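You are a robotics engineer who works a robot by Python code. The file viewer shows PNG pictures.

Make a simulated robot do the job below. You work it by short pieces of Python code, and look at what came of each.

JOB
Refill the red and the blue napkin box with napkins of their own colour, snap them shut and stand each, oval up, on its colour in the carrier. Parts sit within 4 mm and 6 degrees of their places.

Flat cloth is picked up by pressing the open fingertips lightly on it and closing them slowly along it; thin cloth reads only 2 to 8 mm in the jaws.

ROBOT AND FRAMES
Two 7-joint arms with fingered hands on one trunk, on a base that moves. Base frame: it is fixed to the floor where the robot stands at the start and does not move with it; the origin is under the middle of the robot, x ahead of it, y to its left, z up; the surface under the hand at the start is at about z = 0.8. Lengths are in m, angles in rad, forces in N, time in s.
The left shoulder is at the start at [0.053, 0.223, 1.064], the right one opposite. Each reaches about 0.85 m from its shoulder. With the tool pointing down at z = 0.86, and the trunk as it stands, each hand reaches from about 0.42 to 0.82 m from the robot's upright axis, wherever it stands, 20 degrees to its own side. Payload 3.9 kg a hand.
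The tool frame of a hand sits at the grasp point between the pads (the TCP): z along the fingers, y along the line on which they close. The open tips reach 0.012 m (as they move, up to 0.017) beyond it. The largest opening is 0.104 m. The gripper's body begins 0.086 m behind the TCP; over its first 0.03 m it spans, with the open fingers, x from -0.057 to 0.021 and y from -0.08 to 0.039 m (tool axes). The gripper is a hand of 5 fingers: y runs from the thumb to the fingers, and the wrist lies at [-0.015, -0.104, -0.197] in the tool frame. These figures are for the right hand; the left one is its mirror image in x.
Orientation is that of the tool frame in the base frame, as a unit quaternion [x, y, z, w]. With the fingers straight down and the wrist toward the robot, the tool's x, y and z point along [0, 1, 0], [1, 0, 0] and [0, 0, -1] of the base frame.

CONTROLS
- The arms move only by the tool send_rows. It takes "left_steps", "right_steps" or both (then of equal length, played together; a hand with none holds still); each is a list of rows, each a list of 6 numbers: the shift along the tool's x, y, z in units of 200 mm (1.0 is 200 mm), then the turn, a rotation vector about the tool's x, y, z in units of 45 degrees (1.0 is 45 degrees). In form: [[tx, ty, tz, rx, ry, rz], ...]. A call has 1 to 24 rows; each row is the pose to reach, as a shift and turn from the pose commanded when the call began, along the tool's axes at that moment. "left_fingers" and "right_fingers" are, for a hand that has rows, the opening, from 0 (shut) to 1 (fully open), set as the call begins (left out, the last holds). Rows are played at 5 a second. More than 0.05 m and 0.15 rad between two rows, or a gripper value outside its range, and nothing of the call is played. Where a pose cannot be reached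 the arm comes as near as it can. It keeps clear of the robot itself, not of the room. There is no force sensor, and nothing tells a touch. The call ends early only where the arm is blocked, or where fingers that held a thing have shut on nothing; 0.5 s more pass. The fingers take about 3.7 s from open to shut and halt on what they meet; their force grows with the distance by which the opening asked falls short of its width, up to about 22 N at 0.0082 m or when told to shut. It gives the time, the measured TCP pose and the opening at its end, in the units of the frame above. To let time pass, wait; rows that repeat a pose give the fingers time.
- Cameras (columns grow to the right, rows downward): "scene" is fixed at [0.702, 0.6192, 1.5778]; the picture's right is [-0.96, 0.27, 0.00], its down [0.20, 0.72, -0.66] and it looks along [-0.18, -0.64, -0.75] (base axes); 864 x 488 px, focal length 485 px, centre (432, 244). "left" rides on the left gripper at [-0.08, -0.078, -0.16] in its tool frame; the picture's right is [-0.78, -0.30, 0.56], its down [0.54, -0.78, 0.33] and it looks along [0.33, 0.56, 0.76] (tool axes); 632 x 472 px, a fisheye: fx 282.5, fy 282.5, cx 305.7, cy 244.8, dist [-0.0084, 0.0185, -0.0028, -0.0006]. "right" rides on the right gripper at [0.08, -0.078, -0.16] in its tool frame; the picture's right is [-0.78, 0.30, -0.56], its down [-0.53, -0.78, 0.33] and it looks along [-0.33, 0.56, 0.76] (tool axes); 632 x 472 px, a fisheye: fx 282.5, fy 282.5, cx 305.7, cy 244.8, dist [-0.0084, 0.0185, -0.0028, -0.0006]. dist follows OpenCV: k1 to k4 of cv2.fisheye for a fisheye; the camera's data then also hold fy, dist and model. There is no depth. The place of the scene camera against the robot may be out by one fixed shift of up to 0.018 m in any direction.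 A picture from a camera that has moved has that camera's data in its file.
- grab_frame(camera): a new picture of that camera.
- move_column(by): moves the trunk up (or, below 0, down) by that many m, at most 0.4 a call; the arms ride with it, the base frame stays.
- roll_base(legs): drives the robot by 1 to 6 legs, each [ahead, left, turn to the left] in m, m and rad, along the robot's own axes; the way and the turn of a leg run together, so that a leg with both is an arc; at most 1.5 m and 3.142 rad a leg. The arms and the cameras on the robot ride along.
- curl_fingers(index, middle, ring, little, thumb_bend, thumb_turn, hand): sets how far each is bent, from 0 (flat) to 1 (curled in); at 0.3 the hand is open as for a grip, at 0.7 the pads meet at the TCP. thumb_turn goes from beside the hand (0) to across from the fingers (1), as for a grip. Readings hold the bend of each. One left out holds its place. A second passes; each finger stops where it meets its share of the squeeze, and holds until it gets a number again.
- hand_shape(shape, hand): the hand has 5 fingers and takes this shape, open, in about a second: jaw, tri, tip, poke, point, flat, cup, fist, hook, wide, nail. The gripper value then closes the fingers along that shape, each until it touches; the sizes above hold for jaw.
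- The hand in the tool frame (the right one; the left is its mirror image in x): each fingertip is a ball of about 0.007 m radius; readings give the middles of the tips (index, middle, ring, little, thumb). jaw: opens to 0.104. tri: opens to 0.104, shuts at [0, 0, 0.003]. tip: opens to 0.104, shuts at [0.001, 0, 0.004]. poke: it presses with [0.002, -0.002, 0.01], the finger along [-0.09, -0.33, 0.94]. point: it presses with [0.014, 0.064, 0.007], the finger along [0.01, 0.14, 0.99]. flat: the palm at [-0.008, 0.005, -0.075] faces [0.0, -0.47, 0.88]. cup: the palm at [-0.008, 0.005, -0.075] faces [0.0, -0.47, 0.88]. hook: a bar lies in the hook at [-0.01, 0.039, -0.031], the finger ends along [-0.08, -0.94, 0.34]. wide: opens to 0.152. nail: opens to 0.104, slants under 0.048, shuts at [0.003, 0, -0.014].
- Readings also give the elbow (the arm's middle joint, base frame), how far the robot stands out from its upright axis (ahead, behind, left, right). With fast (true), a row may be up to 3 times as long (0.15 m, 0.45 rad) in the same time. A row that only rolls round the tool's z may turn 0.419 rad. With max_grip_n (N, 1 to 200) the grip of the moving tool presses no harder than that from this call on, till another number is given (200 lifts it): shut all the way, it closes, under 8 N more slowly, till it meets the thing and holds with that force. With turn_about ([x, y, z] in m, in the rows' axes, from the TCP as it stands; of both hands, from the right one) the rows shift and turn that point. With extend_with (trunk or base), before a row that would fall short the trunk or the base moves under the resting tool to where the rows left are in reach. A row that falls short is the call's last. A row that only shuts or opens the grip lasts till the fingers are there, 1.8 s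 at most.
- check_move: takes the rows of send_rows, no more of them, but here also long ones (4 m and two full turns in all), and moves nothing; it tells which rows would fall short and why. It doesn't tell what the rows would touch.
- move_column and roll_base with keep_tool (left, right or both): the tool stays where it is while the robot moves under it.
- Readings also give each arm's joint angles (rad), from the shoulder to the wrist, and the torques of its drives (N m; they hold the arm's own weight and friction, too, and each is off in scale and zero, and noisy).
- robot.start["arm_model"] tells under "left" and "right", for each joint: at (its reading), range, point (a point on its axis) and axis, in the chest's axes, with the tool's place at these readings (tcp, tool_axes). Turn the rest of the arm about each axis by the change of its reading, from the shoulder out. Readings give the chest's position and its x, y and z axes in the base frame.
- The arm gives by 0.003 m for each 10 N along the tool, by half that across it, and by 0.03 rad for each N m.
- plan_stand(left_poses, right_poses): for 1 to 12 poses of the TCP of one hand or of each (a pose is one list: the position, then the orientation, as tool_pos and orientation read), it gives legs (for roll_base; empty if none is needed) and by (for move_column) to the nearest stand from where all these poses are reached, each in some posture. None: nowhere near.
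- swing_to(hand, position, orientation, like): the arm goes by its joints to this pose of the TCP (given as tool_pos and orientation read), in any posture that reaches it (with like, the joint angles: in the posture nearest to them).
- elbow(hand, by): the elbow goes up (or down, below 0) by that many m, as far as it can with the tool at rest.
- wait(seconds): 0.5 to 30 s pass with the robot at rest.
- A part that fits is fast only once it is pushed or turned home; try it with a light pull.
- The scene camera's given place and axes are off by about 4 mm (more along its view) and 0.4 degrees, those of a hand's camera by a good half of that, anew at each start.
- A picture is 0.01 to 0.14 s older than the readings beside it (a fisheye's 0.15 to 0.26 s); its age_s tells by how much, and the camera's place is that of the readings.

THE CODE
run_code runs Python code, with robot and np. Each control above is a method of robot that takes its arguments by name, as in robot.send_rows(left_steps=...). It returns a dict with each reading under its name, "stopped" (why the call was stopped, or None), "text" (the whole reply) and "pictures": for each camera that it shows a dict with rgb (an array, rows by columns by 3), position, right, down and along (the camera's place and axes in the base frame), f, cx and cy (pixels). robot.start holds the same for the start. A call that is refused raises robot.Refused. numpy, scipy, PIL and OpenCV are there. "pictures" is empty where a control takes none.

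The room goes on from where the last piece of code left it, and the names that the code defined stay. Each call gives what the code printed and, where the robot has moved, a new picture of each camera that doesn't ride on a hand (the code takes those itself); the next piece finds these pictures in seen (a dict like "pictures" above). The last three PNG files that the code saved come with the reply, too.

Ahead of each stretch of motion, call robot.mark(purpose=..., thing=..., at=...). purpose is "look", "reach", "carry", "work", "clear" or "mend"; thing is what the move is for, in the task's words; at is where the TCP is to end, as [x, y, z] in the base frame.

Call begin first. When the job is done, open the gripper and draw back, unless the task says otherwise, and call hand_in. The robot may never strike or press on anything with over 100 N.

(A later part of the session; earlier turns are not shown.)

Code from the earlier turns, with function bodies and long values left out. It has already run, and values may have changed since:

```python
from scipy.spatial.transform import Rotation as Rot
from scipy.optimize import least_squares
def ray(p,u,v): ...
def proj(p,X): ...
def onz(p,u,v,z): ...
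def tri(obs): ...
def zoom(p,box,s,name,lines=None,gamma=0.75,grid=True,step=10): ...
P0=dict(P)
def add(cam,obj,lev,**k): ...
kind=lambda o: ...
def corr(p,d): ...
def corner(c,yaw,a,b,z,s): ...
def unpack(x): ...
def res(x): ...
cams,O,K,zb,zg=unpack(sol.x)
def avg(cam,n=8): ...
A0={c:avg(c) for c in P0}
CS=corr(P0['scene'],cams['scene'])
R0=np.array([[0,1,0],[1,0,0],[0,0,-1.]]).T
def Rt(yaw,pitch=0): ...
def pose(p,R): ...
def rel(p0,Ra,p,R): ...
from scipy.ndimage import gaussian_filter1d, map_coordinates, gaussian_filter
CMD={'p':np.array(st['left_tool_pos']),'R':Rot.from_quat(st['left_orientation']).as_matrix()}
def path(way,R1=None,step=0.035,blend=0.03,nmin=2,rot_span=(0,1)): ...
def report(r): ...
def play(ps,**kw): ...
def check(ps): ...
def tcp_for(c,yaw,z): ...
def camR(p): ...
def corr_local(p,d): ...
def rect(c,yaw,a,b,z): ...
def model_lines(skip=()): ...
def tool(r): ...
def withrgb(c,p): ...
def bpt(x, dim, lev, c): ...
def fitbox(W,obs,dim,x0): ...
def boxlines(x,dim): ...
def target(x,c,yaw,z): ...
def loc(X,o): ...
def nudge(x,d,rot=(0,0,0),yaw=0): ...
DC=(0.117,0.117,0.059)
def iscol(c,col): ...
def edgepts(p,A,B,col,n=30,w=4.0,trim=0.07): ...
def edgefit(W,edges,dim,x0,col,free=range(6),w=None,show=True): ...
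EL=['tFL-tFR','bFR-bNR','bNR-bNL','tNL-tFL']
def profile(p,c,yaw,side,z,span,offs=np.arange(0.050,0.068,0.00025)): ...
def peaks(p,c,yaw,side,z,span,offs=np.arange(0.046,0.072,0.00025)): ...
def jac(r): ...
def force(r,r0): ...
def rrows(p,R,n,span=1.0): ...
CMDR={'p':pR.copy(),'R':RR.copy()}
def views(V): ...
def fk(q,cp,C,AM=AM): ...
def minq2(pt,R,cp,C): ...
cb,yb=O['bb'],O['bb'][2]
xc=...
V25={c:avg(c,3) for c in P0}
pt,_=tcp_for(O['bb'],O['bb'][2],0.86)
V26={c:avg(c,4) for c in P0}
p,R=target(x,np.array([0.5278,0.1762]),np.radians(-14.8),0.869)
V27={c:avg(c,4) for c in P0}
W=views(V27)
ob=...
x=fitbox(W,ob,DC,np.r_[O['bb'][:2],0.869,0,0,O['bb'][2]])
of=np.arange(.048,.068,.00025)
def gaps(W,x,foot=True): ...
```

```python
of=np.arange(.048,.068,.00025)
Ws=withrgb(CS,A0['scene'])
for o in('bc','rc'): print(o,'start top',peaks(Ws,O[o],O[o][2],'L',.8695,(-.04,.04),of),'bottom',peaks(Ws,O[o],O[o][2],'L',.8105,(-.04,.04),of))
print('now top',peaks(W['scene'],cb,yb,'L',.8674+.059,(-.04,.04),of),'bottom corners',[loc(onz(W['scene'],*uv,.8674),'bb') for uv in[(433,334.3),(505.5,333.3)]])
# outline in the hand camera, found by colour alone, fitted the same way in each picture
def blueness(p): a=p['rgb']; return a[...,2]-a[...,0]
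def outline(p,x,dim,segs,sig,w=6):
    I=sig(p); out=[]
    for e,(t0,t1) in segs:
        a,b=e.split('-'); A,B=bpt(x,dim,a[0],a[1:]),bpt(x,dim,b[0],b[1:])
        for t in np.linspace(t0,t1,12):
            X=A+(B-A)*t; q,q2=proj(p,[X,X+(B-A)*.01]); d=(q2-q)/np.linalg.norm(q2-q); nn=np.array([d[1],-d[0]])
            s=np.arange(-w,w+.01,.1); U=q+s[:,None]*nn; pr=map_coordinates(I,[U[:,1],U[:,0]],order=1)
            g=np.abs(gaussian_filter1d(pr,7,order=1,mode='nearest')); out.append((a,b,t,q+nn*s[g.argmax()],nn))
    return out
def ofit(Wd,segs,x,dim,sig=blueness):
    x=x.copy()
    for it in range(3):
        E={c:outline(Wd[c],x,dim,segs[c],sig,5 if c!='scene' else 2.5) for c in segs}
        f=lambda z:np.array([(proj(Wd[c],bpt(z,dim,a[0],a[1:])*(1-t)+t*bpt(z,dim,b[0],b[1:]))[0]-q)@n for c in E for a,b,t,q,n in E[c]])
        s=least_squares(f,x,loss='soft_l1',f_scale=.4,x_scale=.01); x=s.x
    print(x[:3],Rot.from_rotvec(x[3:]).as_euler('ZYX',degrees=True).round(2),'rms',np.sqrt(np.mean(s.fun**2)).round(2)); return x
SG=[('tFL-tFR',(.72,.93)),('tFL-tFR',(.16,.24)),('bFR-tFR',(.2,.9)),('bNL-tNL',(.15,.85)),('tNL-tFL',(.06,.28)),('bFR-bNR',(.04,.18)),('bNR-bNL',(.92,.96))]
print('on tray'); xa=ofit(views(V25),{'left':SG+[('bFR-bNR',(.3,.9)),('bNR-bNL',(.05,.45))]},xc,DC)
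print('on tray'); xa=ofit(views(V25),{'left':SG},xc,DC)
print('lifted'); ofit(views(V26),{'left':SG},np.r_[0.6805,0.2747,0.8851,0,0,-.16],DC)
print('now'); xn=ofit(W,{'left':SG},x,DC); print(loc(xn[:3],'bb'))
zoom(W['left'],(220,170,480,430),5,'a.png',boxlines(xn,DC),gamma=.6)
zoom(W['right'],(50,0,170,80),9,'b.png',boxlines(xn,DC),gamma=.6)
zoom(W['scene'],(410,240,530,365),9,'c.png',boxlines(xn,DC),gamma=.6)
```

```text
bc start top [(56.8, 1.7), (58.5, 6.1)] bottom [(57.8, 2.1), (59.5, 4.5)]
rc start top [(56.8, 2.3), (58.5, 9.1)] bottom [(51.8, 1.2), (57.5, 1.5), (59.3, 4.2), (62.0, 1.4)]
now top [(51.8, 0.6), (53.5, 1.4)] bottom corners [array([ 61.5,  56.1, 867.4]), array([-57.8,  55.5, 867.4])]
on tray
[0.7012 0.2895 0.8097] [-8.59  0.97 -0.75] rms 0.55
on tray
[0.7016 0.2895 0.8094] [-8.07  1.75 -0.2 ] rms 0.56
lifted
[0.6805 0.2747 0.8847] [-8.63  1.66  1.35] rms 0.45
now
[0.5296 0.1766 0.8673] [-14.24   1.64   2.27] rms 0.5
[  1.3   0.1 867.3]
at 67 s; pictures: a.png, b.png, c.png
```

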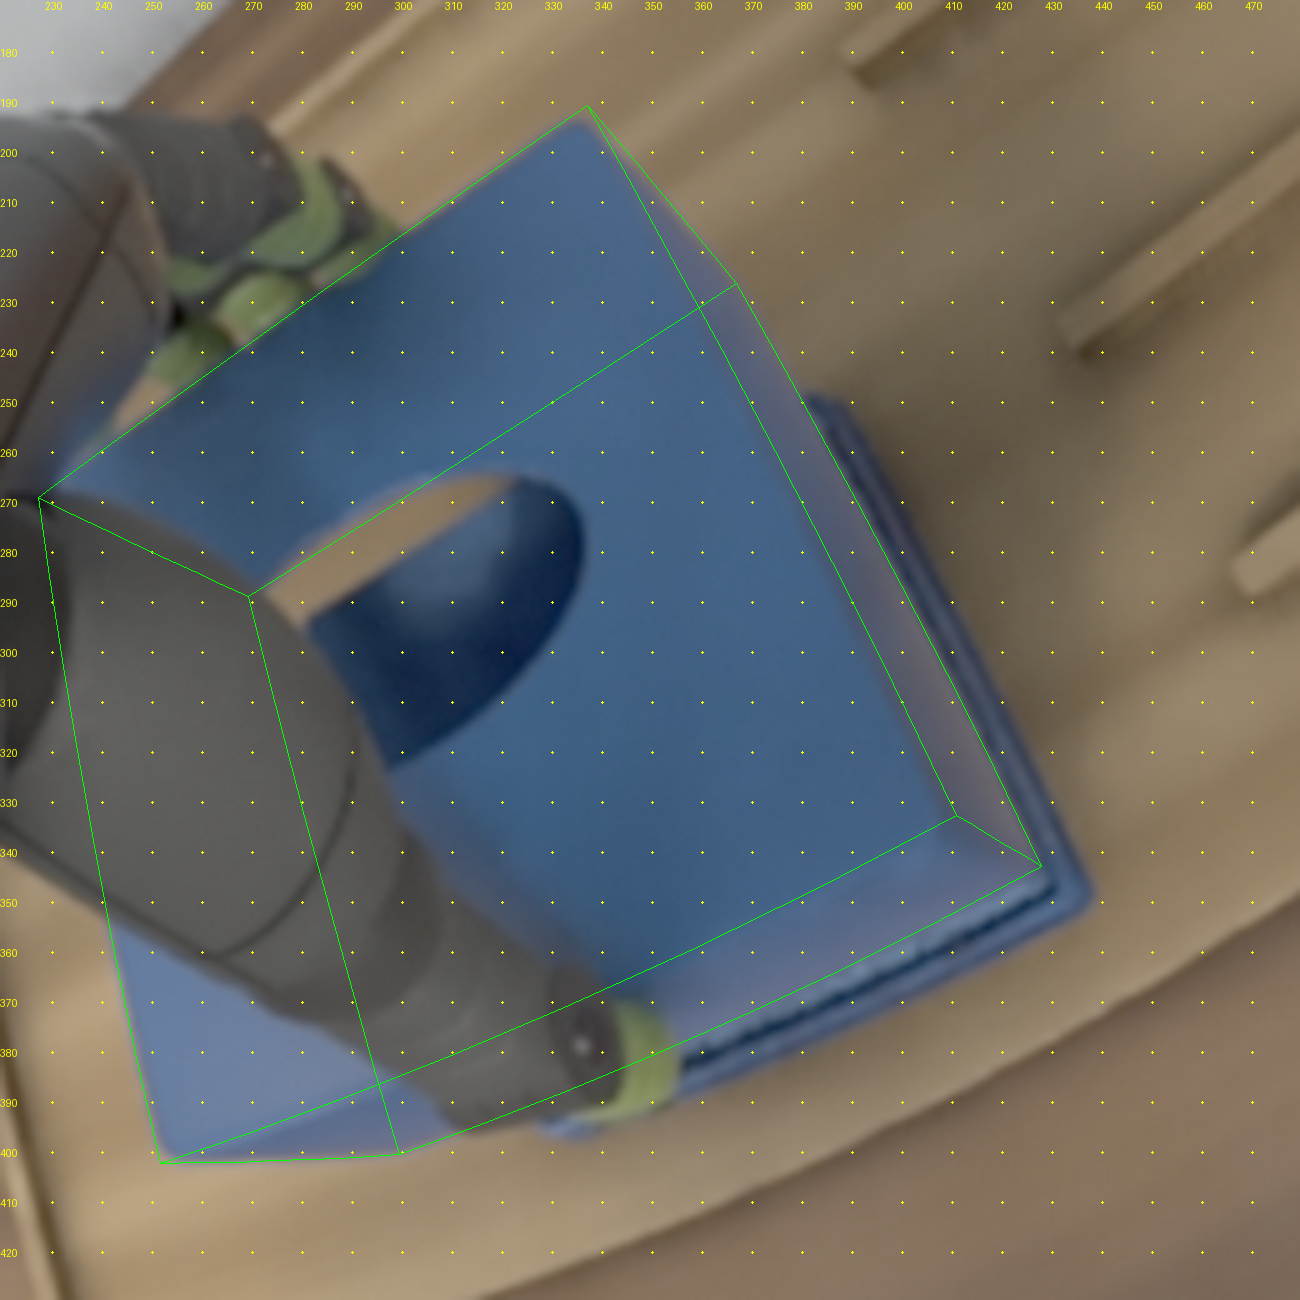

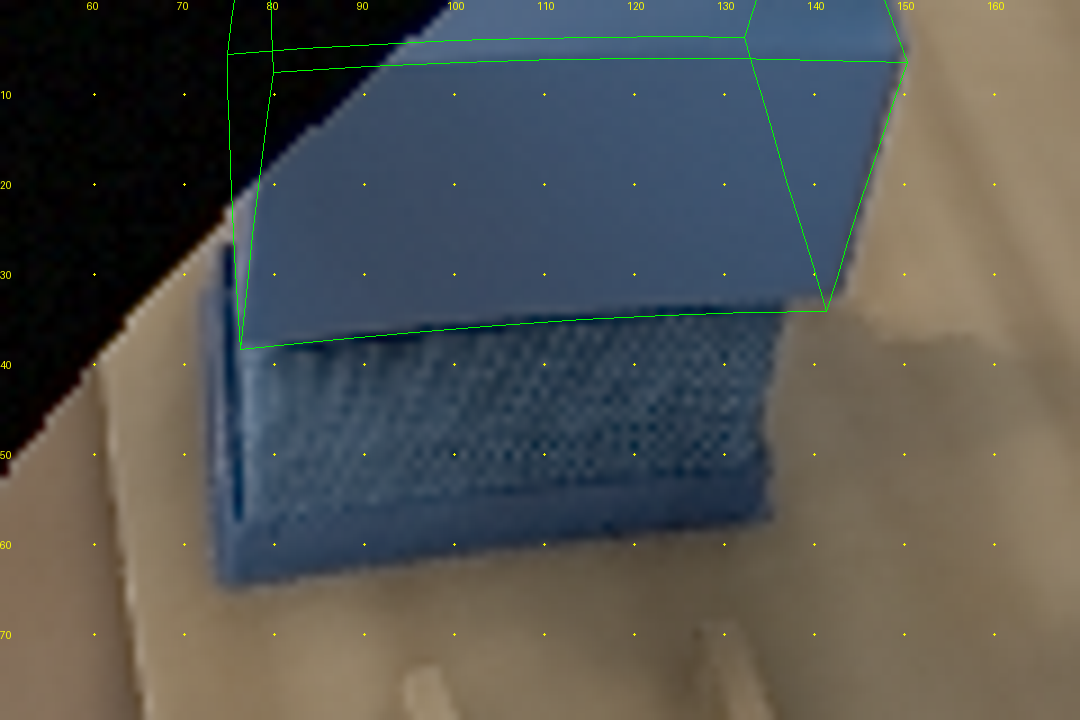

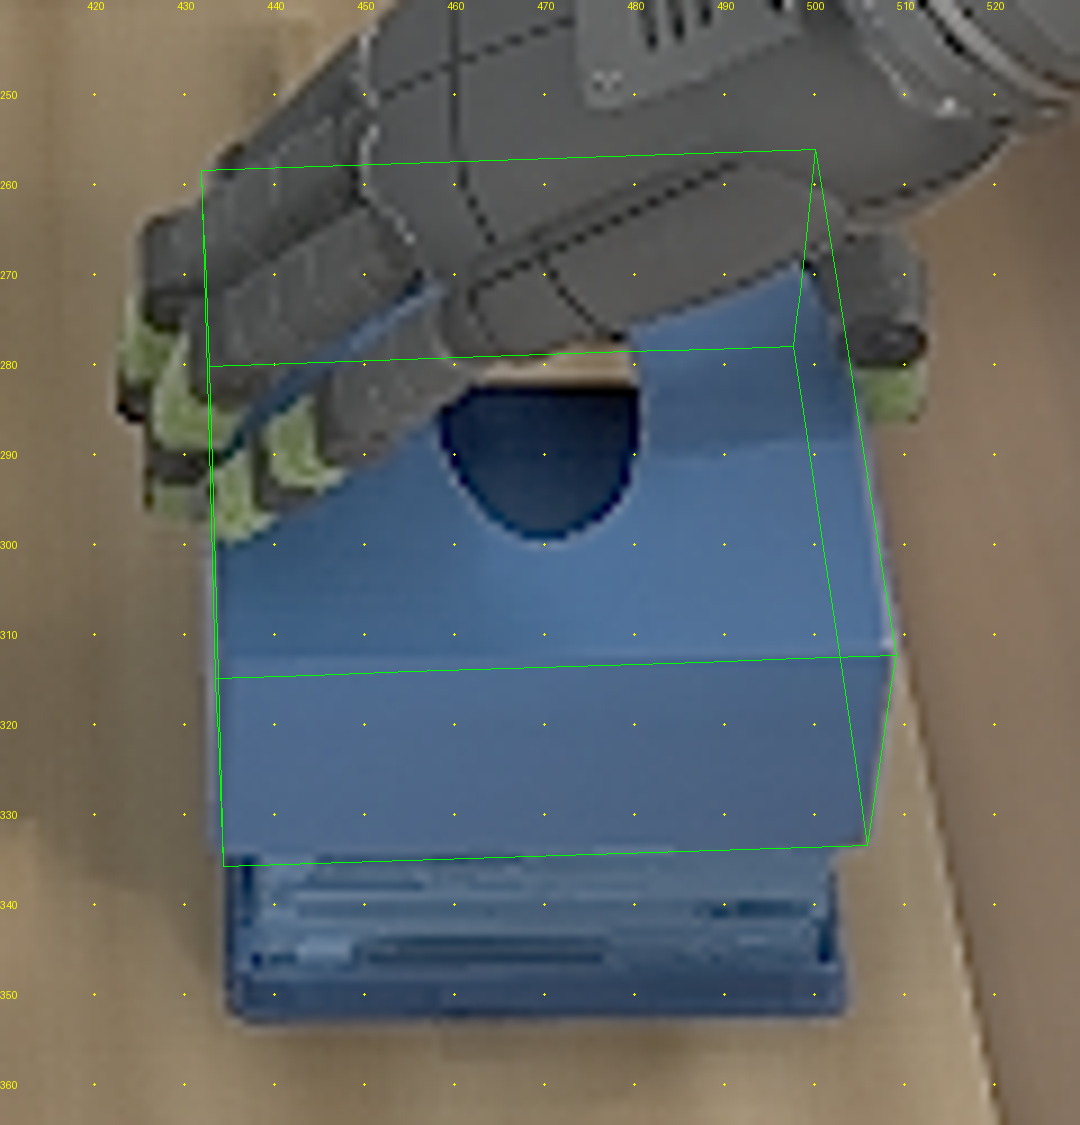

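```python
x=np.r_[0.530,0.1763,0.8675,0,0,yb]
p,R=nudge(x,[-0.0034,0.0008,0],(-2.2,0,0.1),yb)
r=play([(p-[0,0,dz],R) for dz in(0.0005,0.002,0.005,0.010,0.017,0.025,0.032,0.037,0.039)])
V28={c:avg(c,6) for c in P0}; W=views(V28)
xn=ofit(W,{'left':SG},np.r_[0.527,0.178,0.8285,0,0,yb],DC); print(loc(xn[:3],'bb'))
gaps(W,np.r_[0,0,0.8285])
zoom(W['left'],(220,170,480,430),5,'a.png',gamma=.6)
zoom(W['right'],(50,0,170,80),9,'b.png',gamma=.6)
zoom(W['scene'],(410,260,530,365),9,'c.png',gamma=.6)
```

```text
t 69.5 stopped None pos [0.5229 0.1719 0.8803] err mm [-0.4 -1.5  0.2] rot err deg [ 0.18 -0.02  0.37] w 0.1148
 tips [[-0.0071, 0.0651, -0.001], [0.0109, 0.064, 0.0016], [0.0278, 0.0639, -0.0021], [0.0425, 0.0575, -0.0191], [-0.0003, -0.0631, -0.0011]] bend [0.27, 0.28, 0.27, 0.3, 0.21, 0.97]
 q [1.909, 0.983, -1.401, 2.1, 1.236, -1.288, 0.908] tau [9.91, -0.54, 4.53, -0.11, -0.79, 1.17, 0.05]
[0.5248 0.1785 0.8293] [-14.4    2.02  -0.72] rms 1.07
[ -3.9   0.7 829.3]
left R cover [[(57.8, 7.1), (59.8, 4.8)], [(57.5, 4.2), (59.8, 2.0)]]
left R foot [[(56.0, 6.7), (58.0, 4.8)], [(55.8, 4.9), (58.3, 2.1)]]
left N cover [[(62.5, 5.1)], [(62.5, 5.1)], [(54.0, 1.6), (62.5, 3.9), (67.3, 1.1)]]
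left N foot [[(60.3, 4.6), (61.3, 4.3)], [(60.3, 4.8)], [(56.8, 1.5), (62.8, 5.6)]]
scene L cover [[(57.8, 6.7), (59.8, 4.6), (67.3, 2.1)], [(55.0, 0.9), (59.0, 3.3), (61.0, 1.2), (62.8, 1.1), (66.5, 2.3), (67.8, 1.4)]]
scene L foot [[(48.2, 3.5), (49.8, 4.2), (57.5, 1.9), (59.5, 6.9)], [(49.0, 3.2), (51.0, 1.3), (53.0, 1.1), (56.8, 2.2), (59.0, 3.8), (62.5, 1.4), (66.3, 1.3)]]
right R cover [[(53.3, 2.6), (57.3, 0.9), (64.3, 1.5)], [(55.3, 1.2), (61.3, 0.9), (65.3, 1.0)]]
right R foot [[(60.3, 3.0)], [(55.3, 0.6), (60.3, 1.9)]]
right N cover [[(59.0, 4.5), (61.3, 2.8)]]
right N foot [[(55.3, 1.8), (59.0, 2.9), (66.8, 0.8)]]
top scene L [[(58.3, 3.6)], [(57.5, 2.6)]] N [(60.3, 8.1), (62.3, 4.3), (66.0, 7.8)] right R [[(53.0, 1.3)], [(53.3, 0.6)]]
at 70 s; pictures: scene, a.png, b.png, c.png
```

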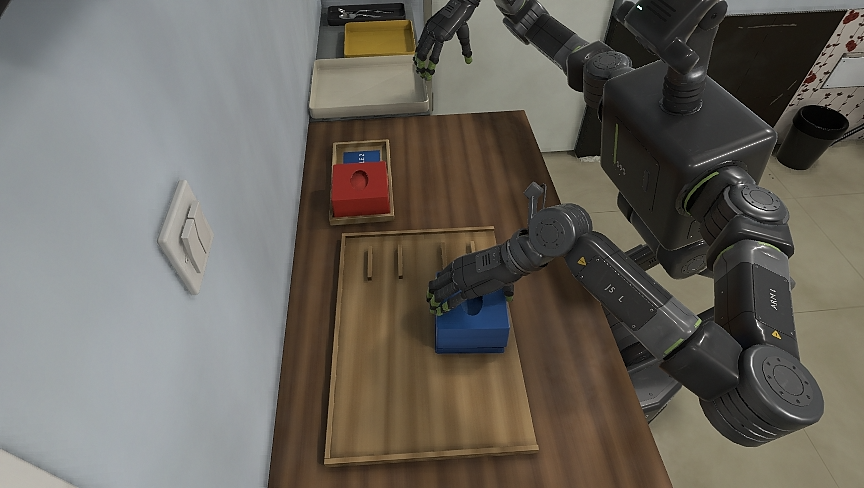

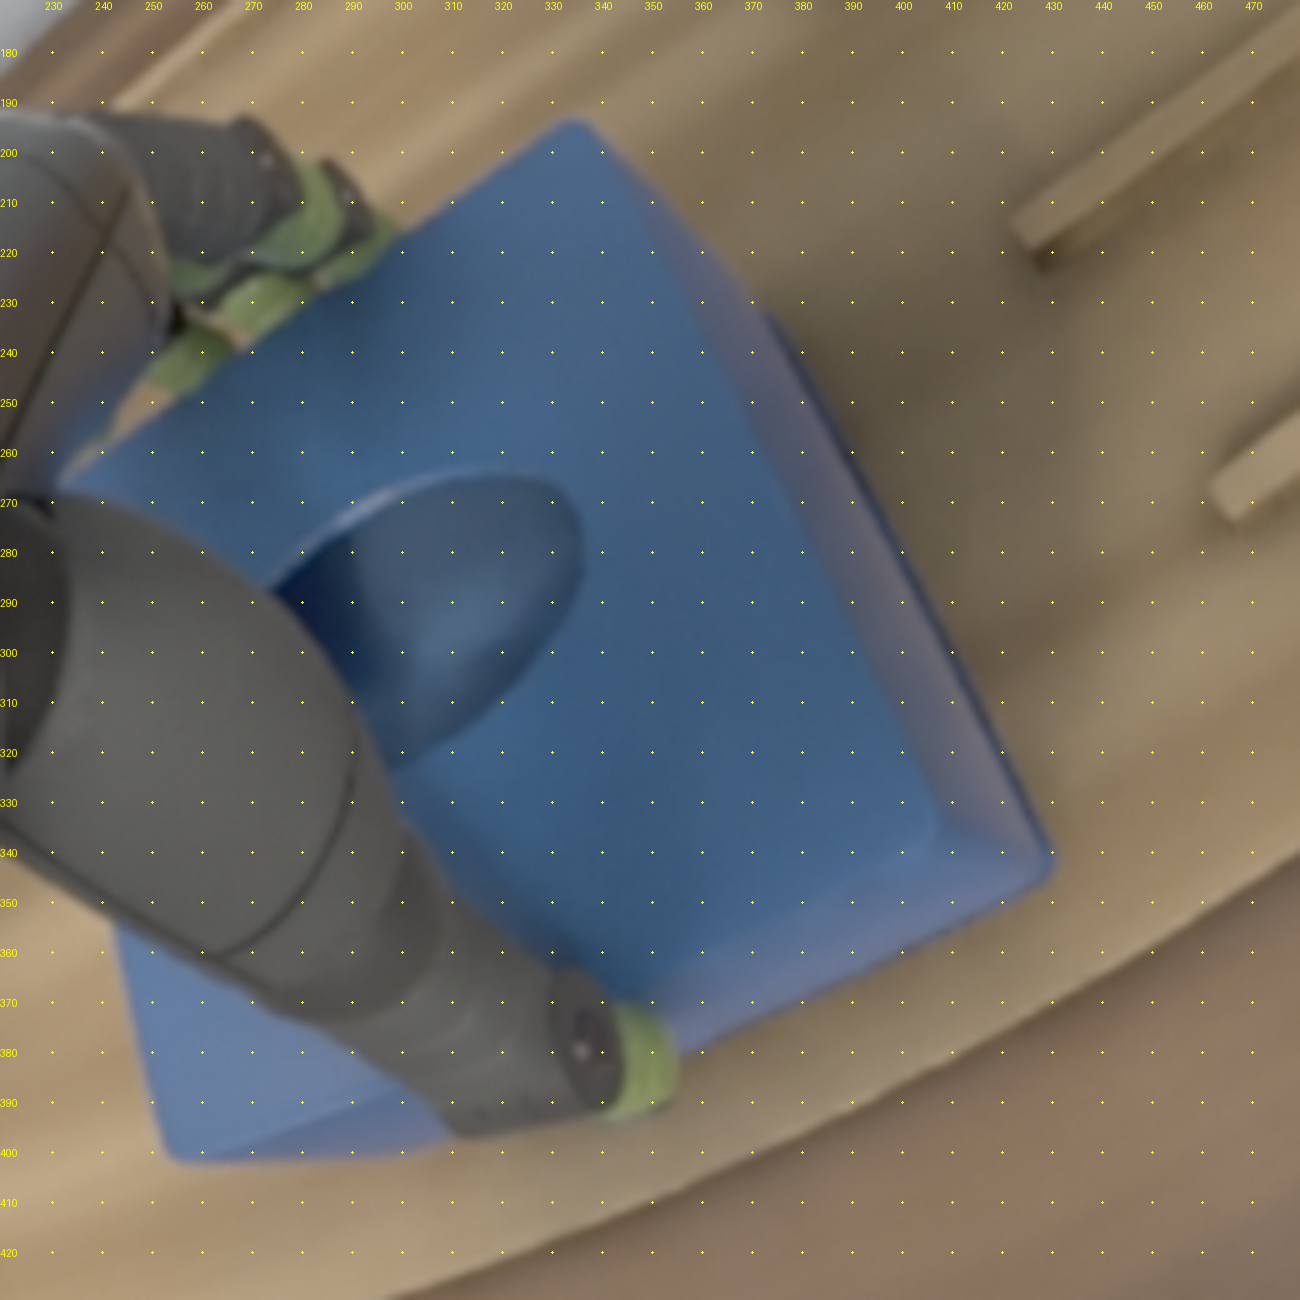

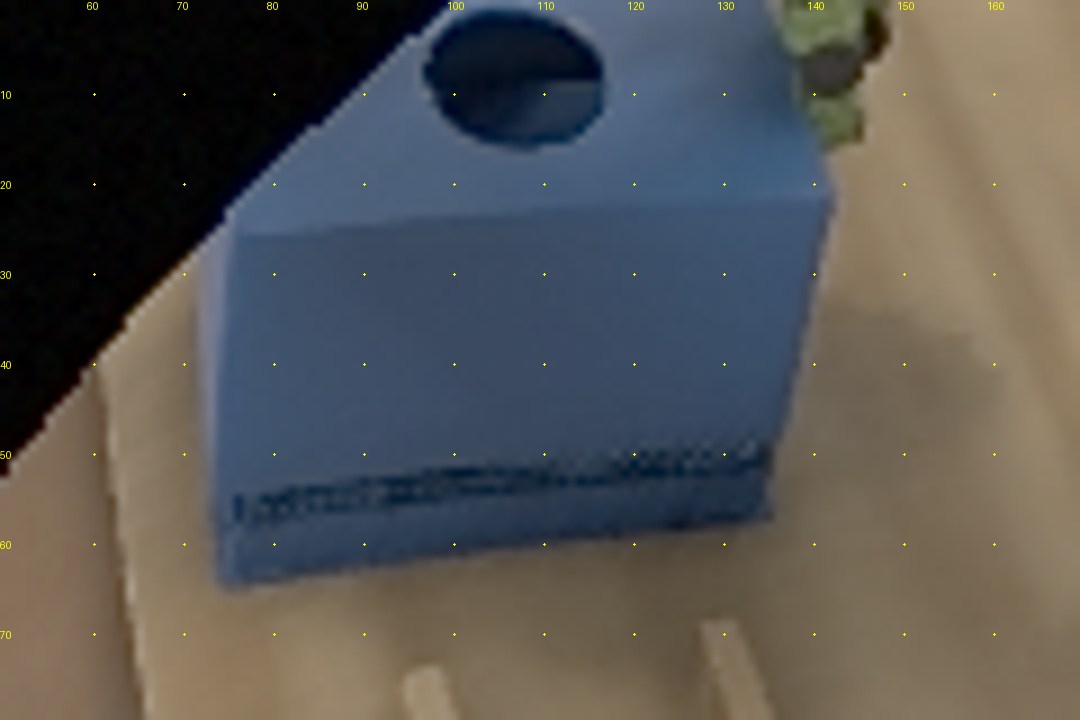

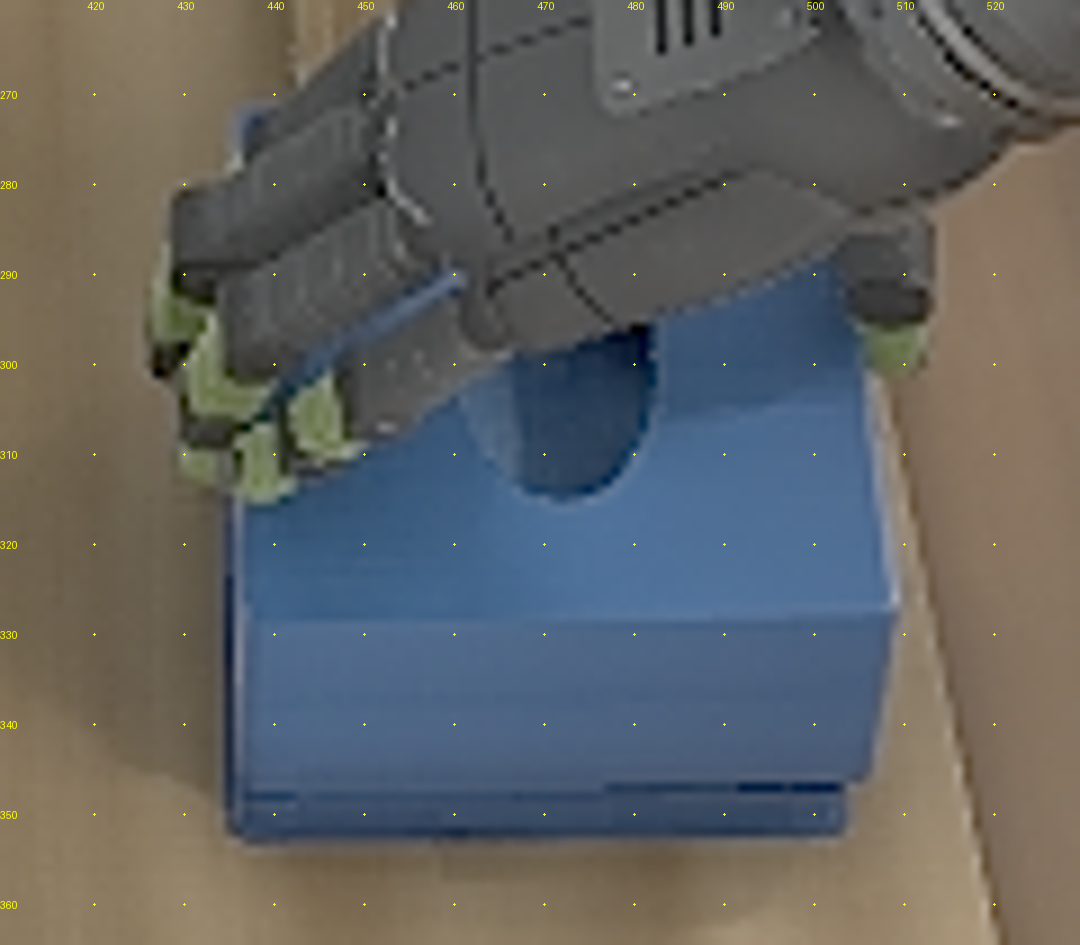

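```python
rfree=r
x=np.r_[0.525,0.1785,0.8306,0,0,yb]
pA,RA=nudge(x,[0.0017,-0.0004,0],(0.2,-0.5,0),yb)
robot.mark(purpose='work',thing='blue box cover',at=list(map(float,pA-[0,0,0.02])))
r=play([(pA-[0,0,dz],RA) for dz in(0.001,0.003,0.005,0.007,0.0095,0.012,0.0145,0.0165)]); print(force(r,rfree))
V29={c:avg(c,4) for c in P0}; W=views(V29)
def tops(W): print([peaks(W['scene'],cb,yb,'L',.871,s,np.arange(.04,.068,.00025)) for s in[(-.05,-.01),(.01,.05)]],[peaks(W['right'],cb,yb,'R',.871,s,np.arange(.04,.068,.00025)) for s in[(-.05,-.01),(.01,.05)]])
tops(W)
zoom(W['left'],(220,170,480,430),4,'a.png',gamma=.6)
zoom(W['right'],(50,0,170,80),9,'b.png',gamma=.6)
zoom(W['scene'],(410,260,530,365),9,'c.png',gamma=.6)
```

```text
t 71.6 stopped None pos [0.5227 0.1724 0.8627] err mm [-1.6 -0.1 -0.9] rot err deg [0.05 0.03 0.38] w 0.1158
 tips [[-0.0052, 0.0638, -0.0006], [0.0116, 0.0629, 0.0021], [0.0276, 0.0634, -0.0017], [0.0425, 0.0575, -0.0191], [-0.0003, -0.0631, -0.0011]] bend [0.28, 0.28, 0.28, 0.3, 0.19, 0.97]
 q [1.869, 0.993, -1.415, 2.119, 1.182, -1.257, 0.925] tau [10.0, -0.35, 4.38, -0.66, -0.7, 1.04, 0.03]
[ 1.   0.5 -0.3]
[[(55.8, 0.8), (59.0, 2.8)], [(41.8, 0.4), (45.8, 0.4), (49.8, 0.3), (58.8, 1.1), (61.0, 0.4)]] [[(52.3, 1.3)], [(52.3, 0.7)]]
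at 72 s; pictures: scene, a.png, b.png, c.png
```

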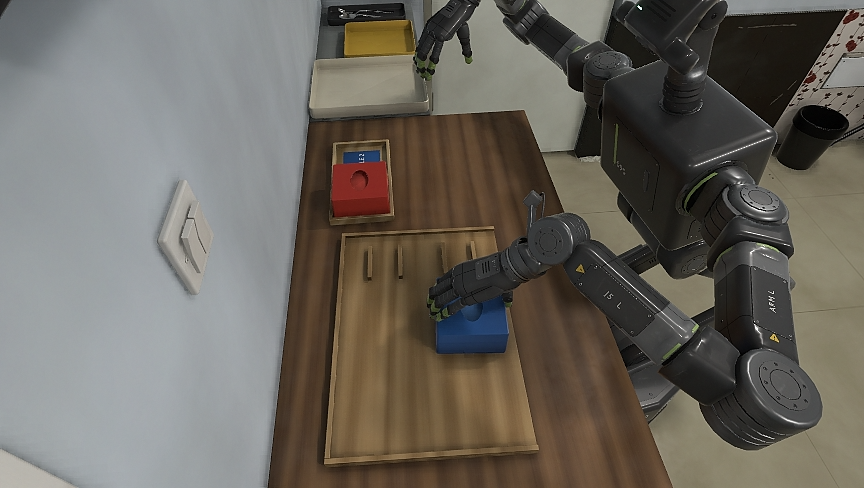

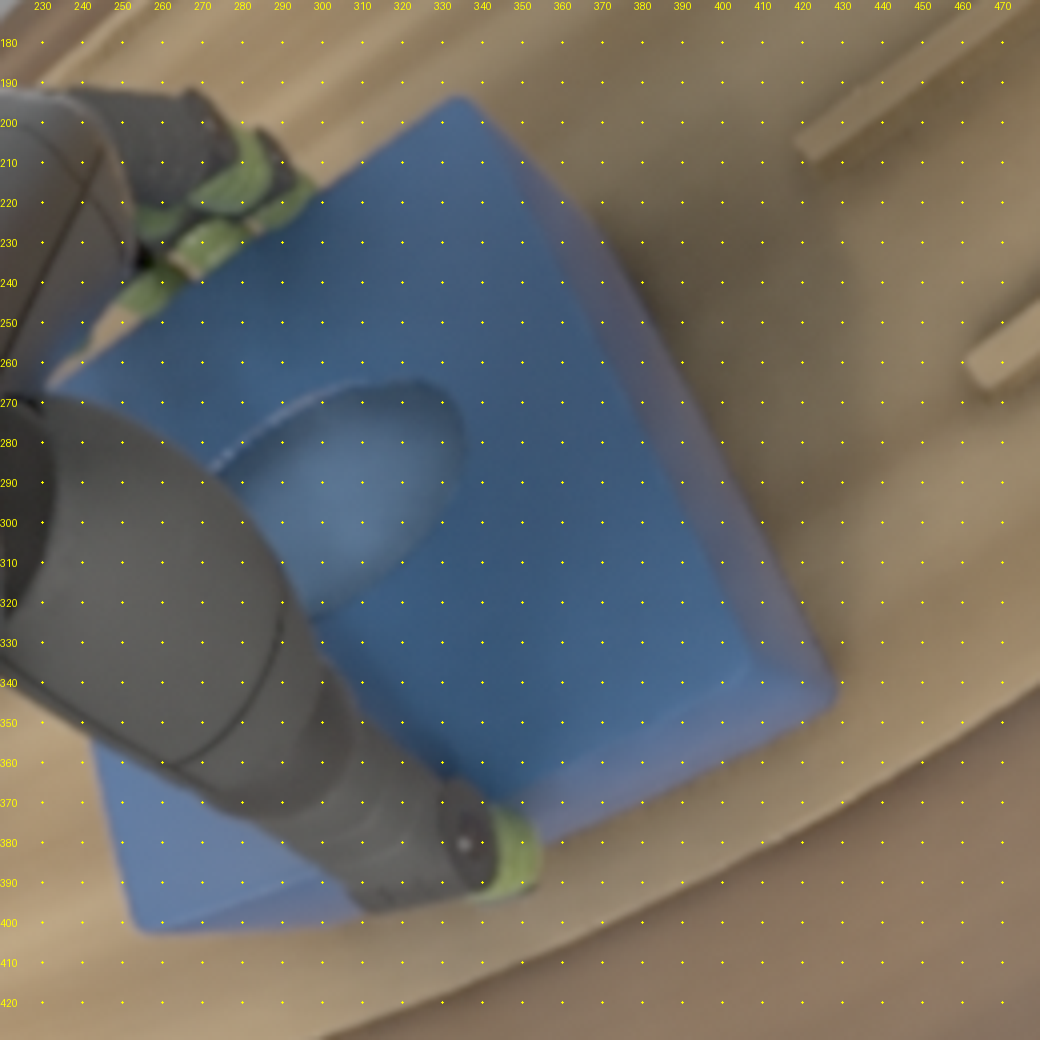

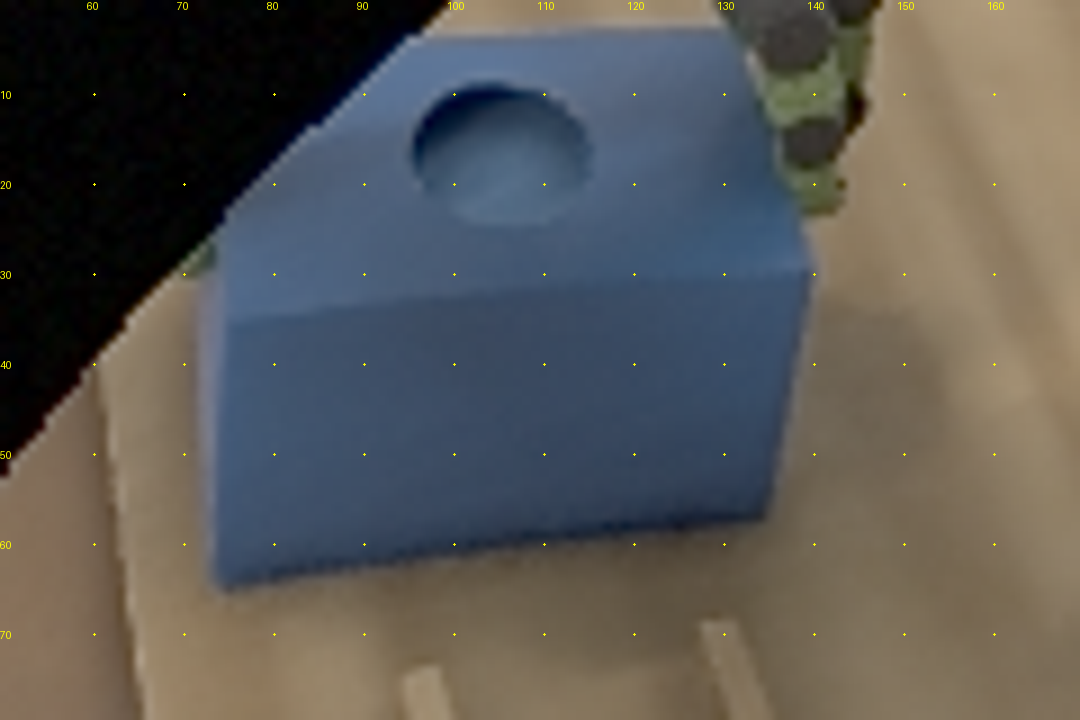

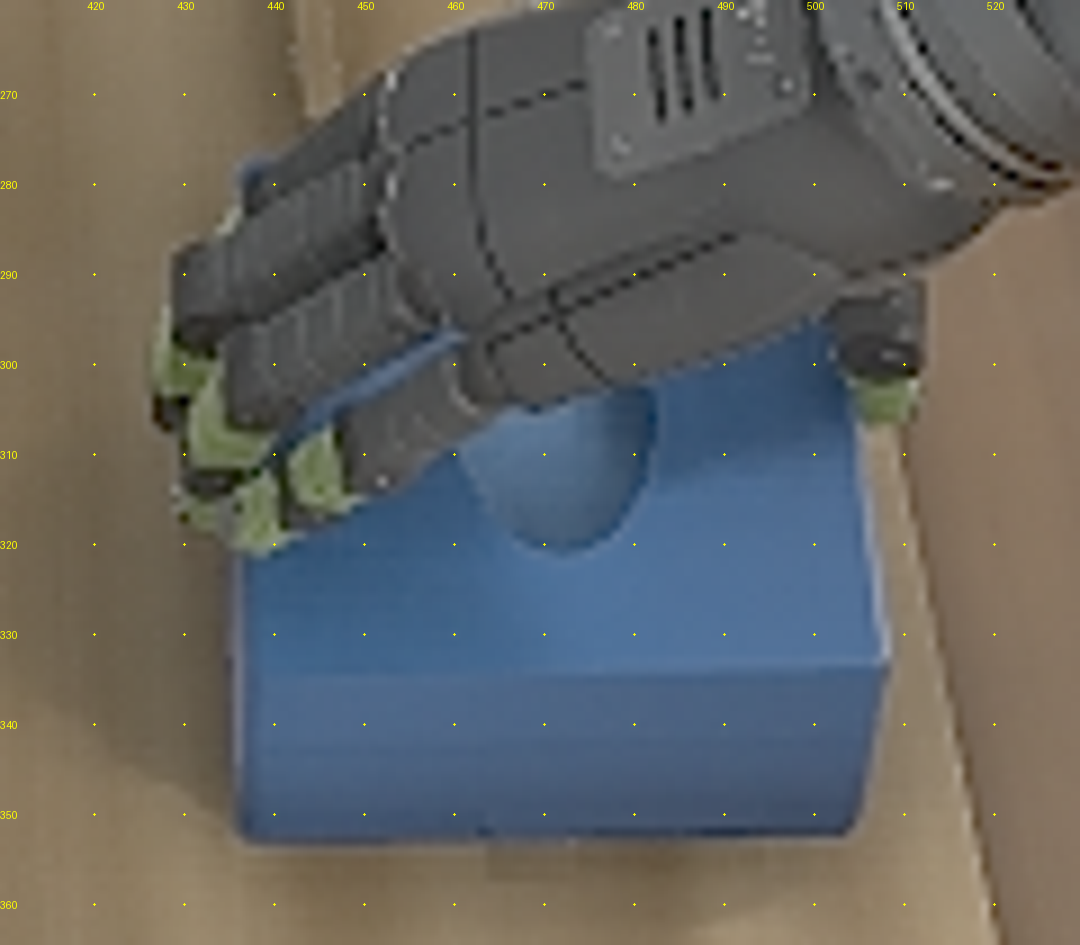

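```python
r=play([(pA-[0,0,dz],RA) for dz in(0.0185,0.021,0.0235,0.026,0.028)]); print(force(r,rfree))
V30={c:avg(c,4) for c in P0}; W=views(V30); tops(W)
zoom(W['left'],(220,170,480,430),4,'a.png',gamma=.6)
zoom(W['right'],(50,0,170,80),9,'b.png',gamma=.6)
zoom(W['scene'],(410,260,530,365),9,'c.png',gamma=.6)
```

```text
t 72.8 stopped None pos [0.5237 0.1718 0.8584] err mm [-0.6 -0.7  6.3] rot err deg [ 0.19 -0.16  0.23] w 0.1164
 tips [[-0.0052, 0.0638, -0.0006], [0.0116, 0.0629, 0.0021], [0.0276, 0.0634, -0.0017], [0.0425, 0.0575, -0.0191], [-0.0003, -0.0631, -0.0011]] bend [0.28, 0.28, 0.28, 0.3, 0.18, 0.97]
 q [1.873, 0.99, -1.443, 2.117, 1.168, -1.237, 0.935] tau [4.8, -1.09, 1.1, -0.61, -0.04, 0.25, -0.07]
[  3.   -1.3 -11.4]
[[(59.5, 4.0)], [(45.8, 0.5), (59.0, 1.8), (61.0, 0.6)]] [[(58.3, 1.2)], [(57.5, 0.7)]]
at 73 s; pictures: scene, a.png, b.png, c.png
```

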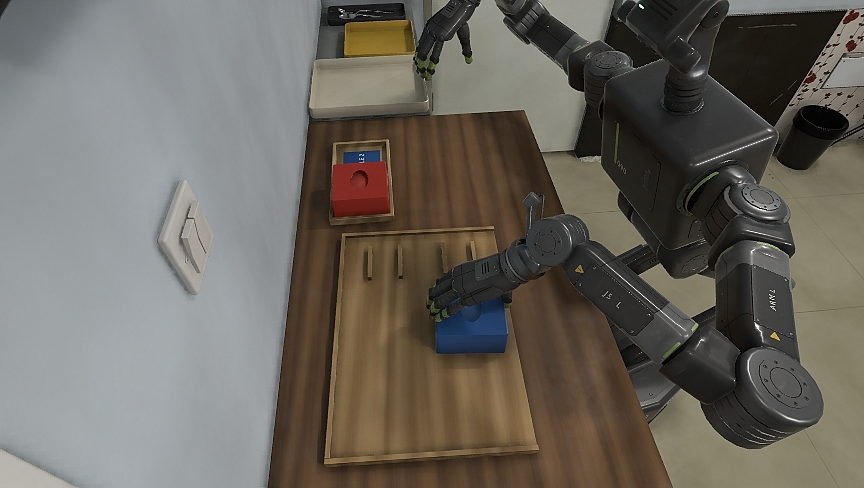

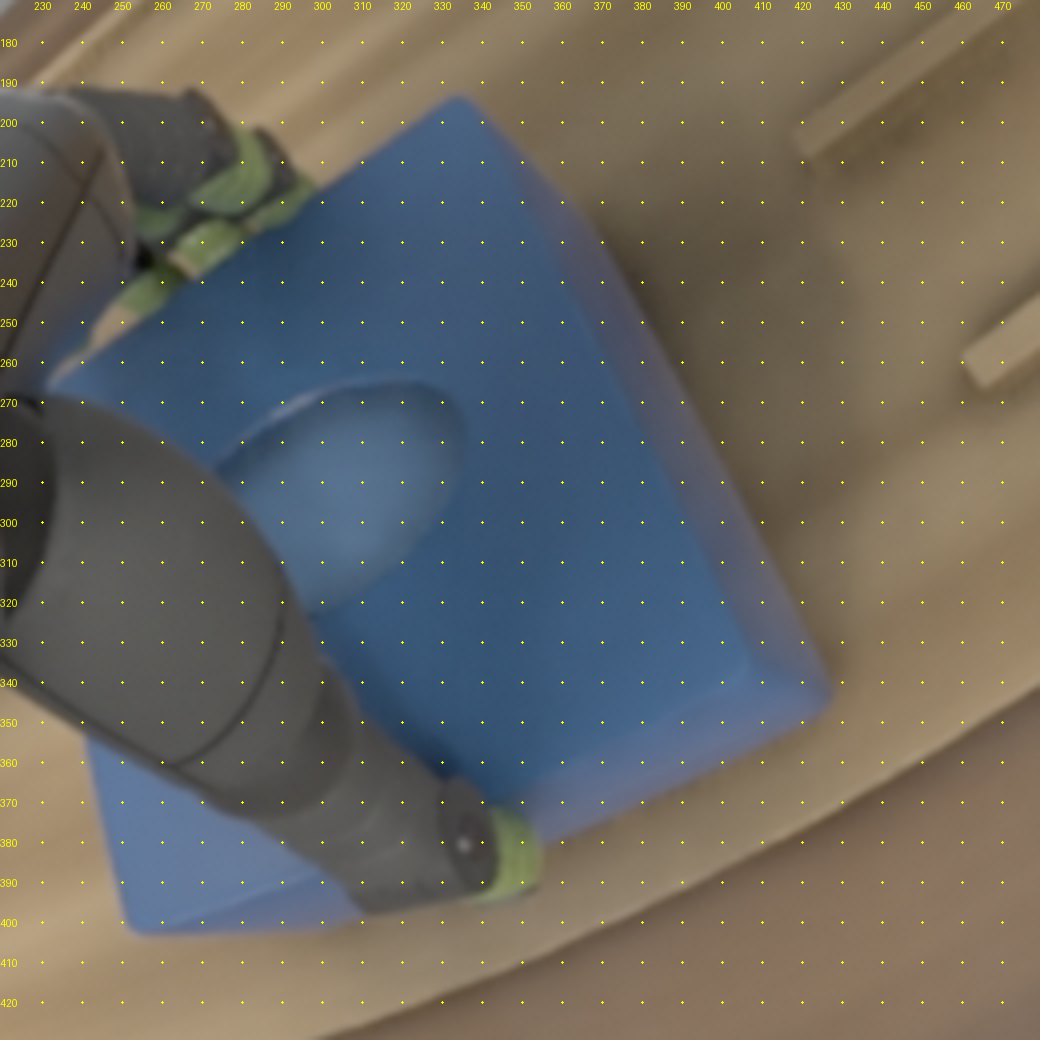

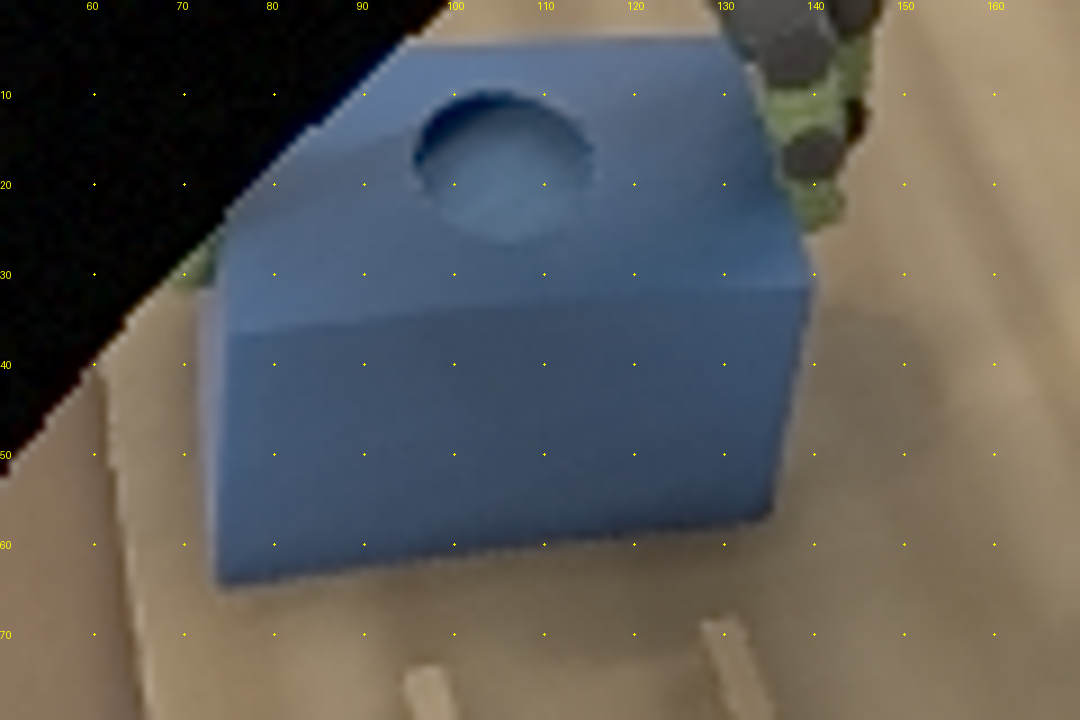

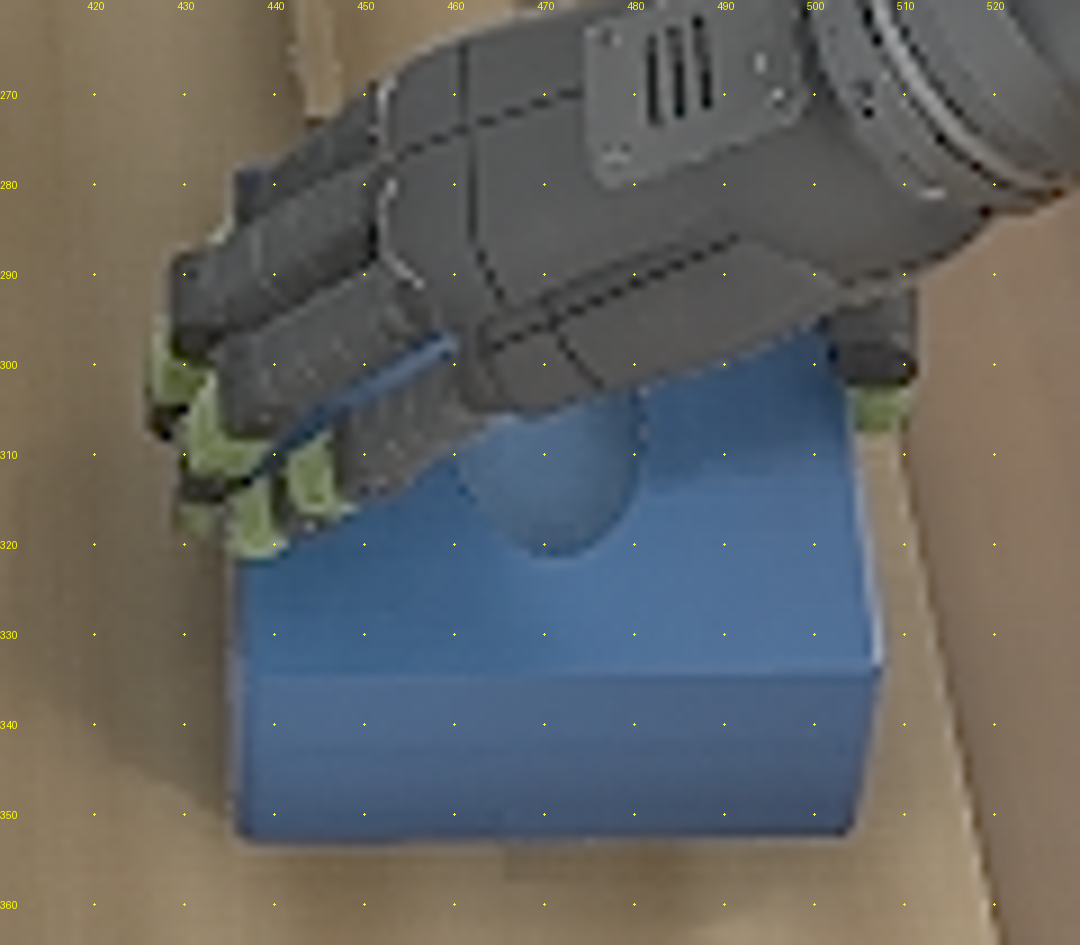

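```python
xb=np.r_[cb[:2]+Rot.from_euler('z',yb).apply([-0.0022,0.0007,0])[:2],0.8103,0,0,yb]; print(xb)
def Rr(yaw,pitch,roll): return Rot.from_euler('ZYX',[yaw,np.radians(pitch),np.radians(roll)]).as_matrix()@R0
def pathfrom(C,*a,**k):
    global CMD
    keep=CMD; CMD=C
    try: return path(*a,**k)
    finally: CMD=keep
def both(CL,roll):
    Rg=Rr(yb,-1.5,roll); pg=np.r_[xb[:2],0.888]+Rg[:,0]*0.008*[1,1,0]
    pl=pathfrom(CL,[CL['p']+[0,0,0.05],[0.53,0.44,0.98]],Rt(np.radians(-10)),step=0.038,blend=0.025,rot_span=(0.15,1))
    pr=pathfrom(CMDR,[[0.50,-0.02,0.95],pg+[0,-0.004,0.022],pg],Rg,step=0.034,blend=0.06,rot_span=(0.1,0.92))
    pl=pl+[pl[-1]]*(len(pr)-len(pl))
    return pl,pr,pg,Rg
for roll in(0,3):
    pl,pr,pg,Rg=both(CMD,roll); print(len(pl),len(pr),pg+Rg@[-0.015,-0.104,-0.197])
    L=[rel(CMD['p'],CMD['R'],*a) for a in pl[::2]+[pl[-1]]*6]
    Rs=Rr(O['bl'][2],-1.5,roll)
    Rw=[rel(CMDR['p'],CMDR['R'],*a) for a in pr[::2]+[pr[-1],(pg+[0,0.008,-0.03],Rg),(pg+[0,0,0.02],Rg),([0.56,0,0.96],Rg),([.633,-.314,.96],Rs),([.633,-.314,.855],Rs)]]
    print(robot.check_move(left_steps=L,right_steps=Rw)['text'])
```

```text
[ 0.5264  0.178   0.8103  0.      0.     -0.2586]
23 23 [0.4191 0.1992 1.0822]
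every row is in reach
left fingertips at the last pose, as now bent (base frame): [[0.59, 0.423, 0.98], [0.592, 0.439, 0.977], [0.595, 0.455, 0.981], [0.592, 0.471, 0.998], [0.465, 0.45, 0.979]]
right fingertips at the last pose, as now bent (base frame): [[0.69, -0.317, 0.795], [0.688, -0.334, 0.794], [0.685, -0.35, 0.798], [0.68, -0.365, 0.817], [0.574, -0.303, 0.793]]
23 23 [0.4165 0.1892 1.0812]
every row is in reach
left fingertips at the last pose, as now bent (base frame): [[0.59, 0.423, 0.98], [0.592, 0.439, 0.977], [0.595, 0.455, 0.981], [0.592, 0.471, 0.998], [0.465, 0.45, 0.979]]
right fingertips at the last pose, as now bent (base frame): [[0.69, -0.317, 0.796], [0.688, -0.333, 0.794], [0.685, -0.35, 0.797], [0.68, -0.366, 0.815], [0.574, -0.303, 0.793]]
at 73 s; pictures: scene
```

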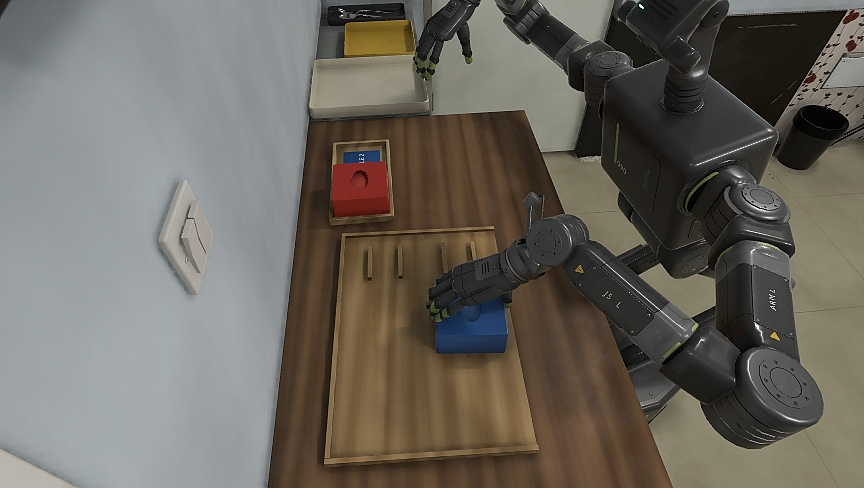

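```python
CMDR['p']=np.array([0.409,-0.359,1.002])
pl,pr,pg,Rg=both(CMD,2.5); print(len(pl),len(pr),pg)
L=[rel(CMD['p'],CMD['R'],*a) for a in pl[::2]+[pl[-1]]*6]; Rs=Rr(O['bl'][2],-1.5,2.5)
Rw=[rel(CMDR['p'],CMDR['R'],*a) for a in pr[::2]+[pr[-1],(pg+[0,0.008,-0.03],Rg),(pg+[0,0,0.02],Rg),([0.56,0,0.96],Rg),([.633,-.314,.96],Rs),([.633,-.314,.855],Rs)]]
print(robot.check_move(left_steps=L,right_steps=Rw)['text'])
print(robot.check_move(left_steps=[rel(CMD['p'],CMD['R'],*a) for a in pl],right_steps=[rel(CMDR['p'],CMDR['R'],*a) for a in pr])['text'])
print('camera to camera',min(np.linalg.norm(a[0]+a[1]@[-.08,-.078,-.16]-b[0]-b[1]@[.08,-.078,-.16]) for a,b in zip(pl,pr)))
print(max(np.linalg.norm(pr[i+1][0]-pr[i][0]) for i in range(len(pr)-1)),r['right_tool_pos'])
```

```text
23 23 [0.5284 0.1857 0.888 ]
every row is in reach
left fingertips at the last pose, as now bent (base frame): [[0.59, 0.423, 0.98], [0.592, 0.439, 0.977], [0.595, 0.455, 0.981], [0.592, 0.471, 0.998], [0.465, 0.45, 0.979]]
right fingertips at the last pose, as now bent (base frame): [[0.691, -0.318, 0.853], [0.689, -0.335, 0.852], [0.686, -0.351, 0.855], [0.681, -0.367, 0.873], [0.575, -0.304, 0.851]]
every row is in reach
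left fingertips at the last pose, as now bent (base frame): [[0.59, 0.423, 0.98], [0.592, 0.439, 0.977], [0.595, 0.455, 0.981], [0.592, 0.471, 0.998], [0.465, 0.45, 0.979]]
right fingertips at the last pose, as now bent (base frame): [[0.586, 0.177, 0.887], [0.583, 0.16, 0.885], [0.578, 0.143, 0.889], [0.572, 0.129, 0.907], [0.471, 0.201, 0.885]]
camera to camera 0.13033023352803072
0.03276547160395019 [0.4077, -0.3595, 1.0019]
at 73 s; pictures: scene
```

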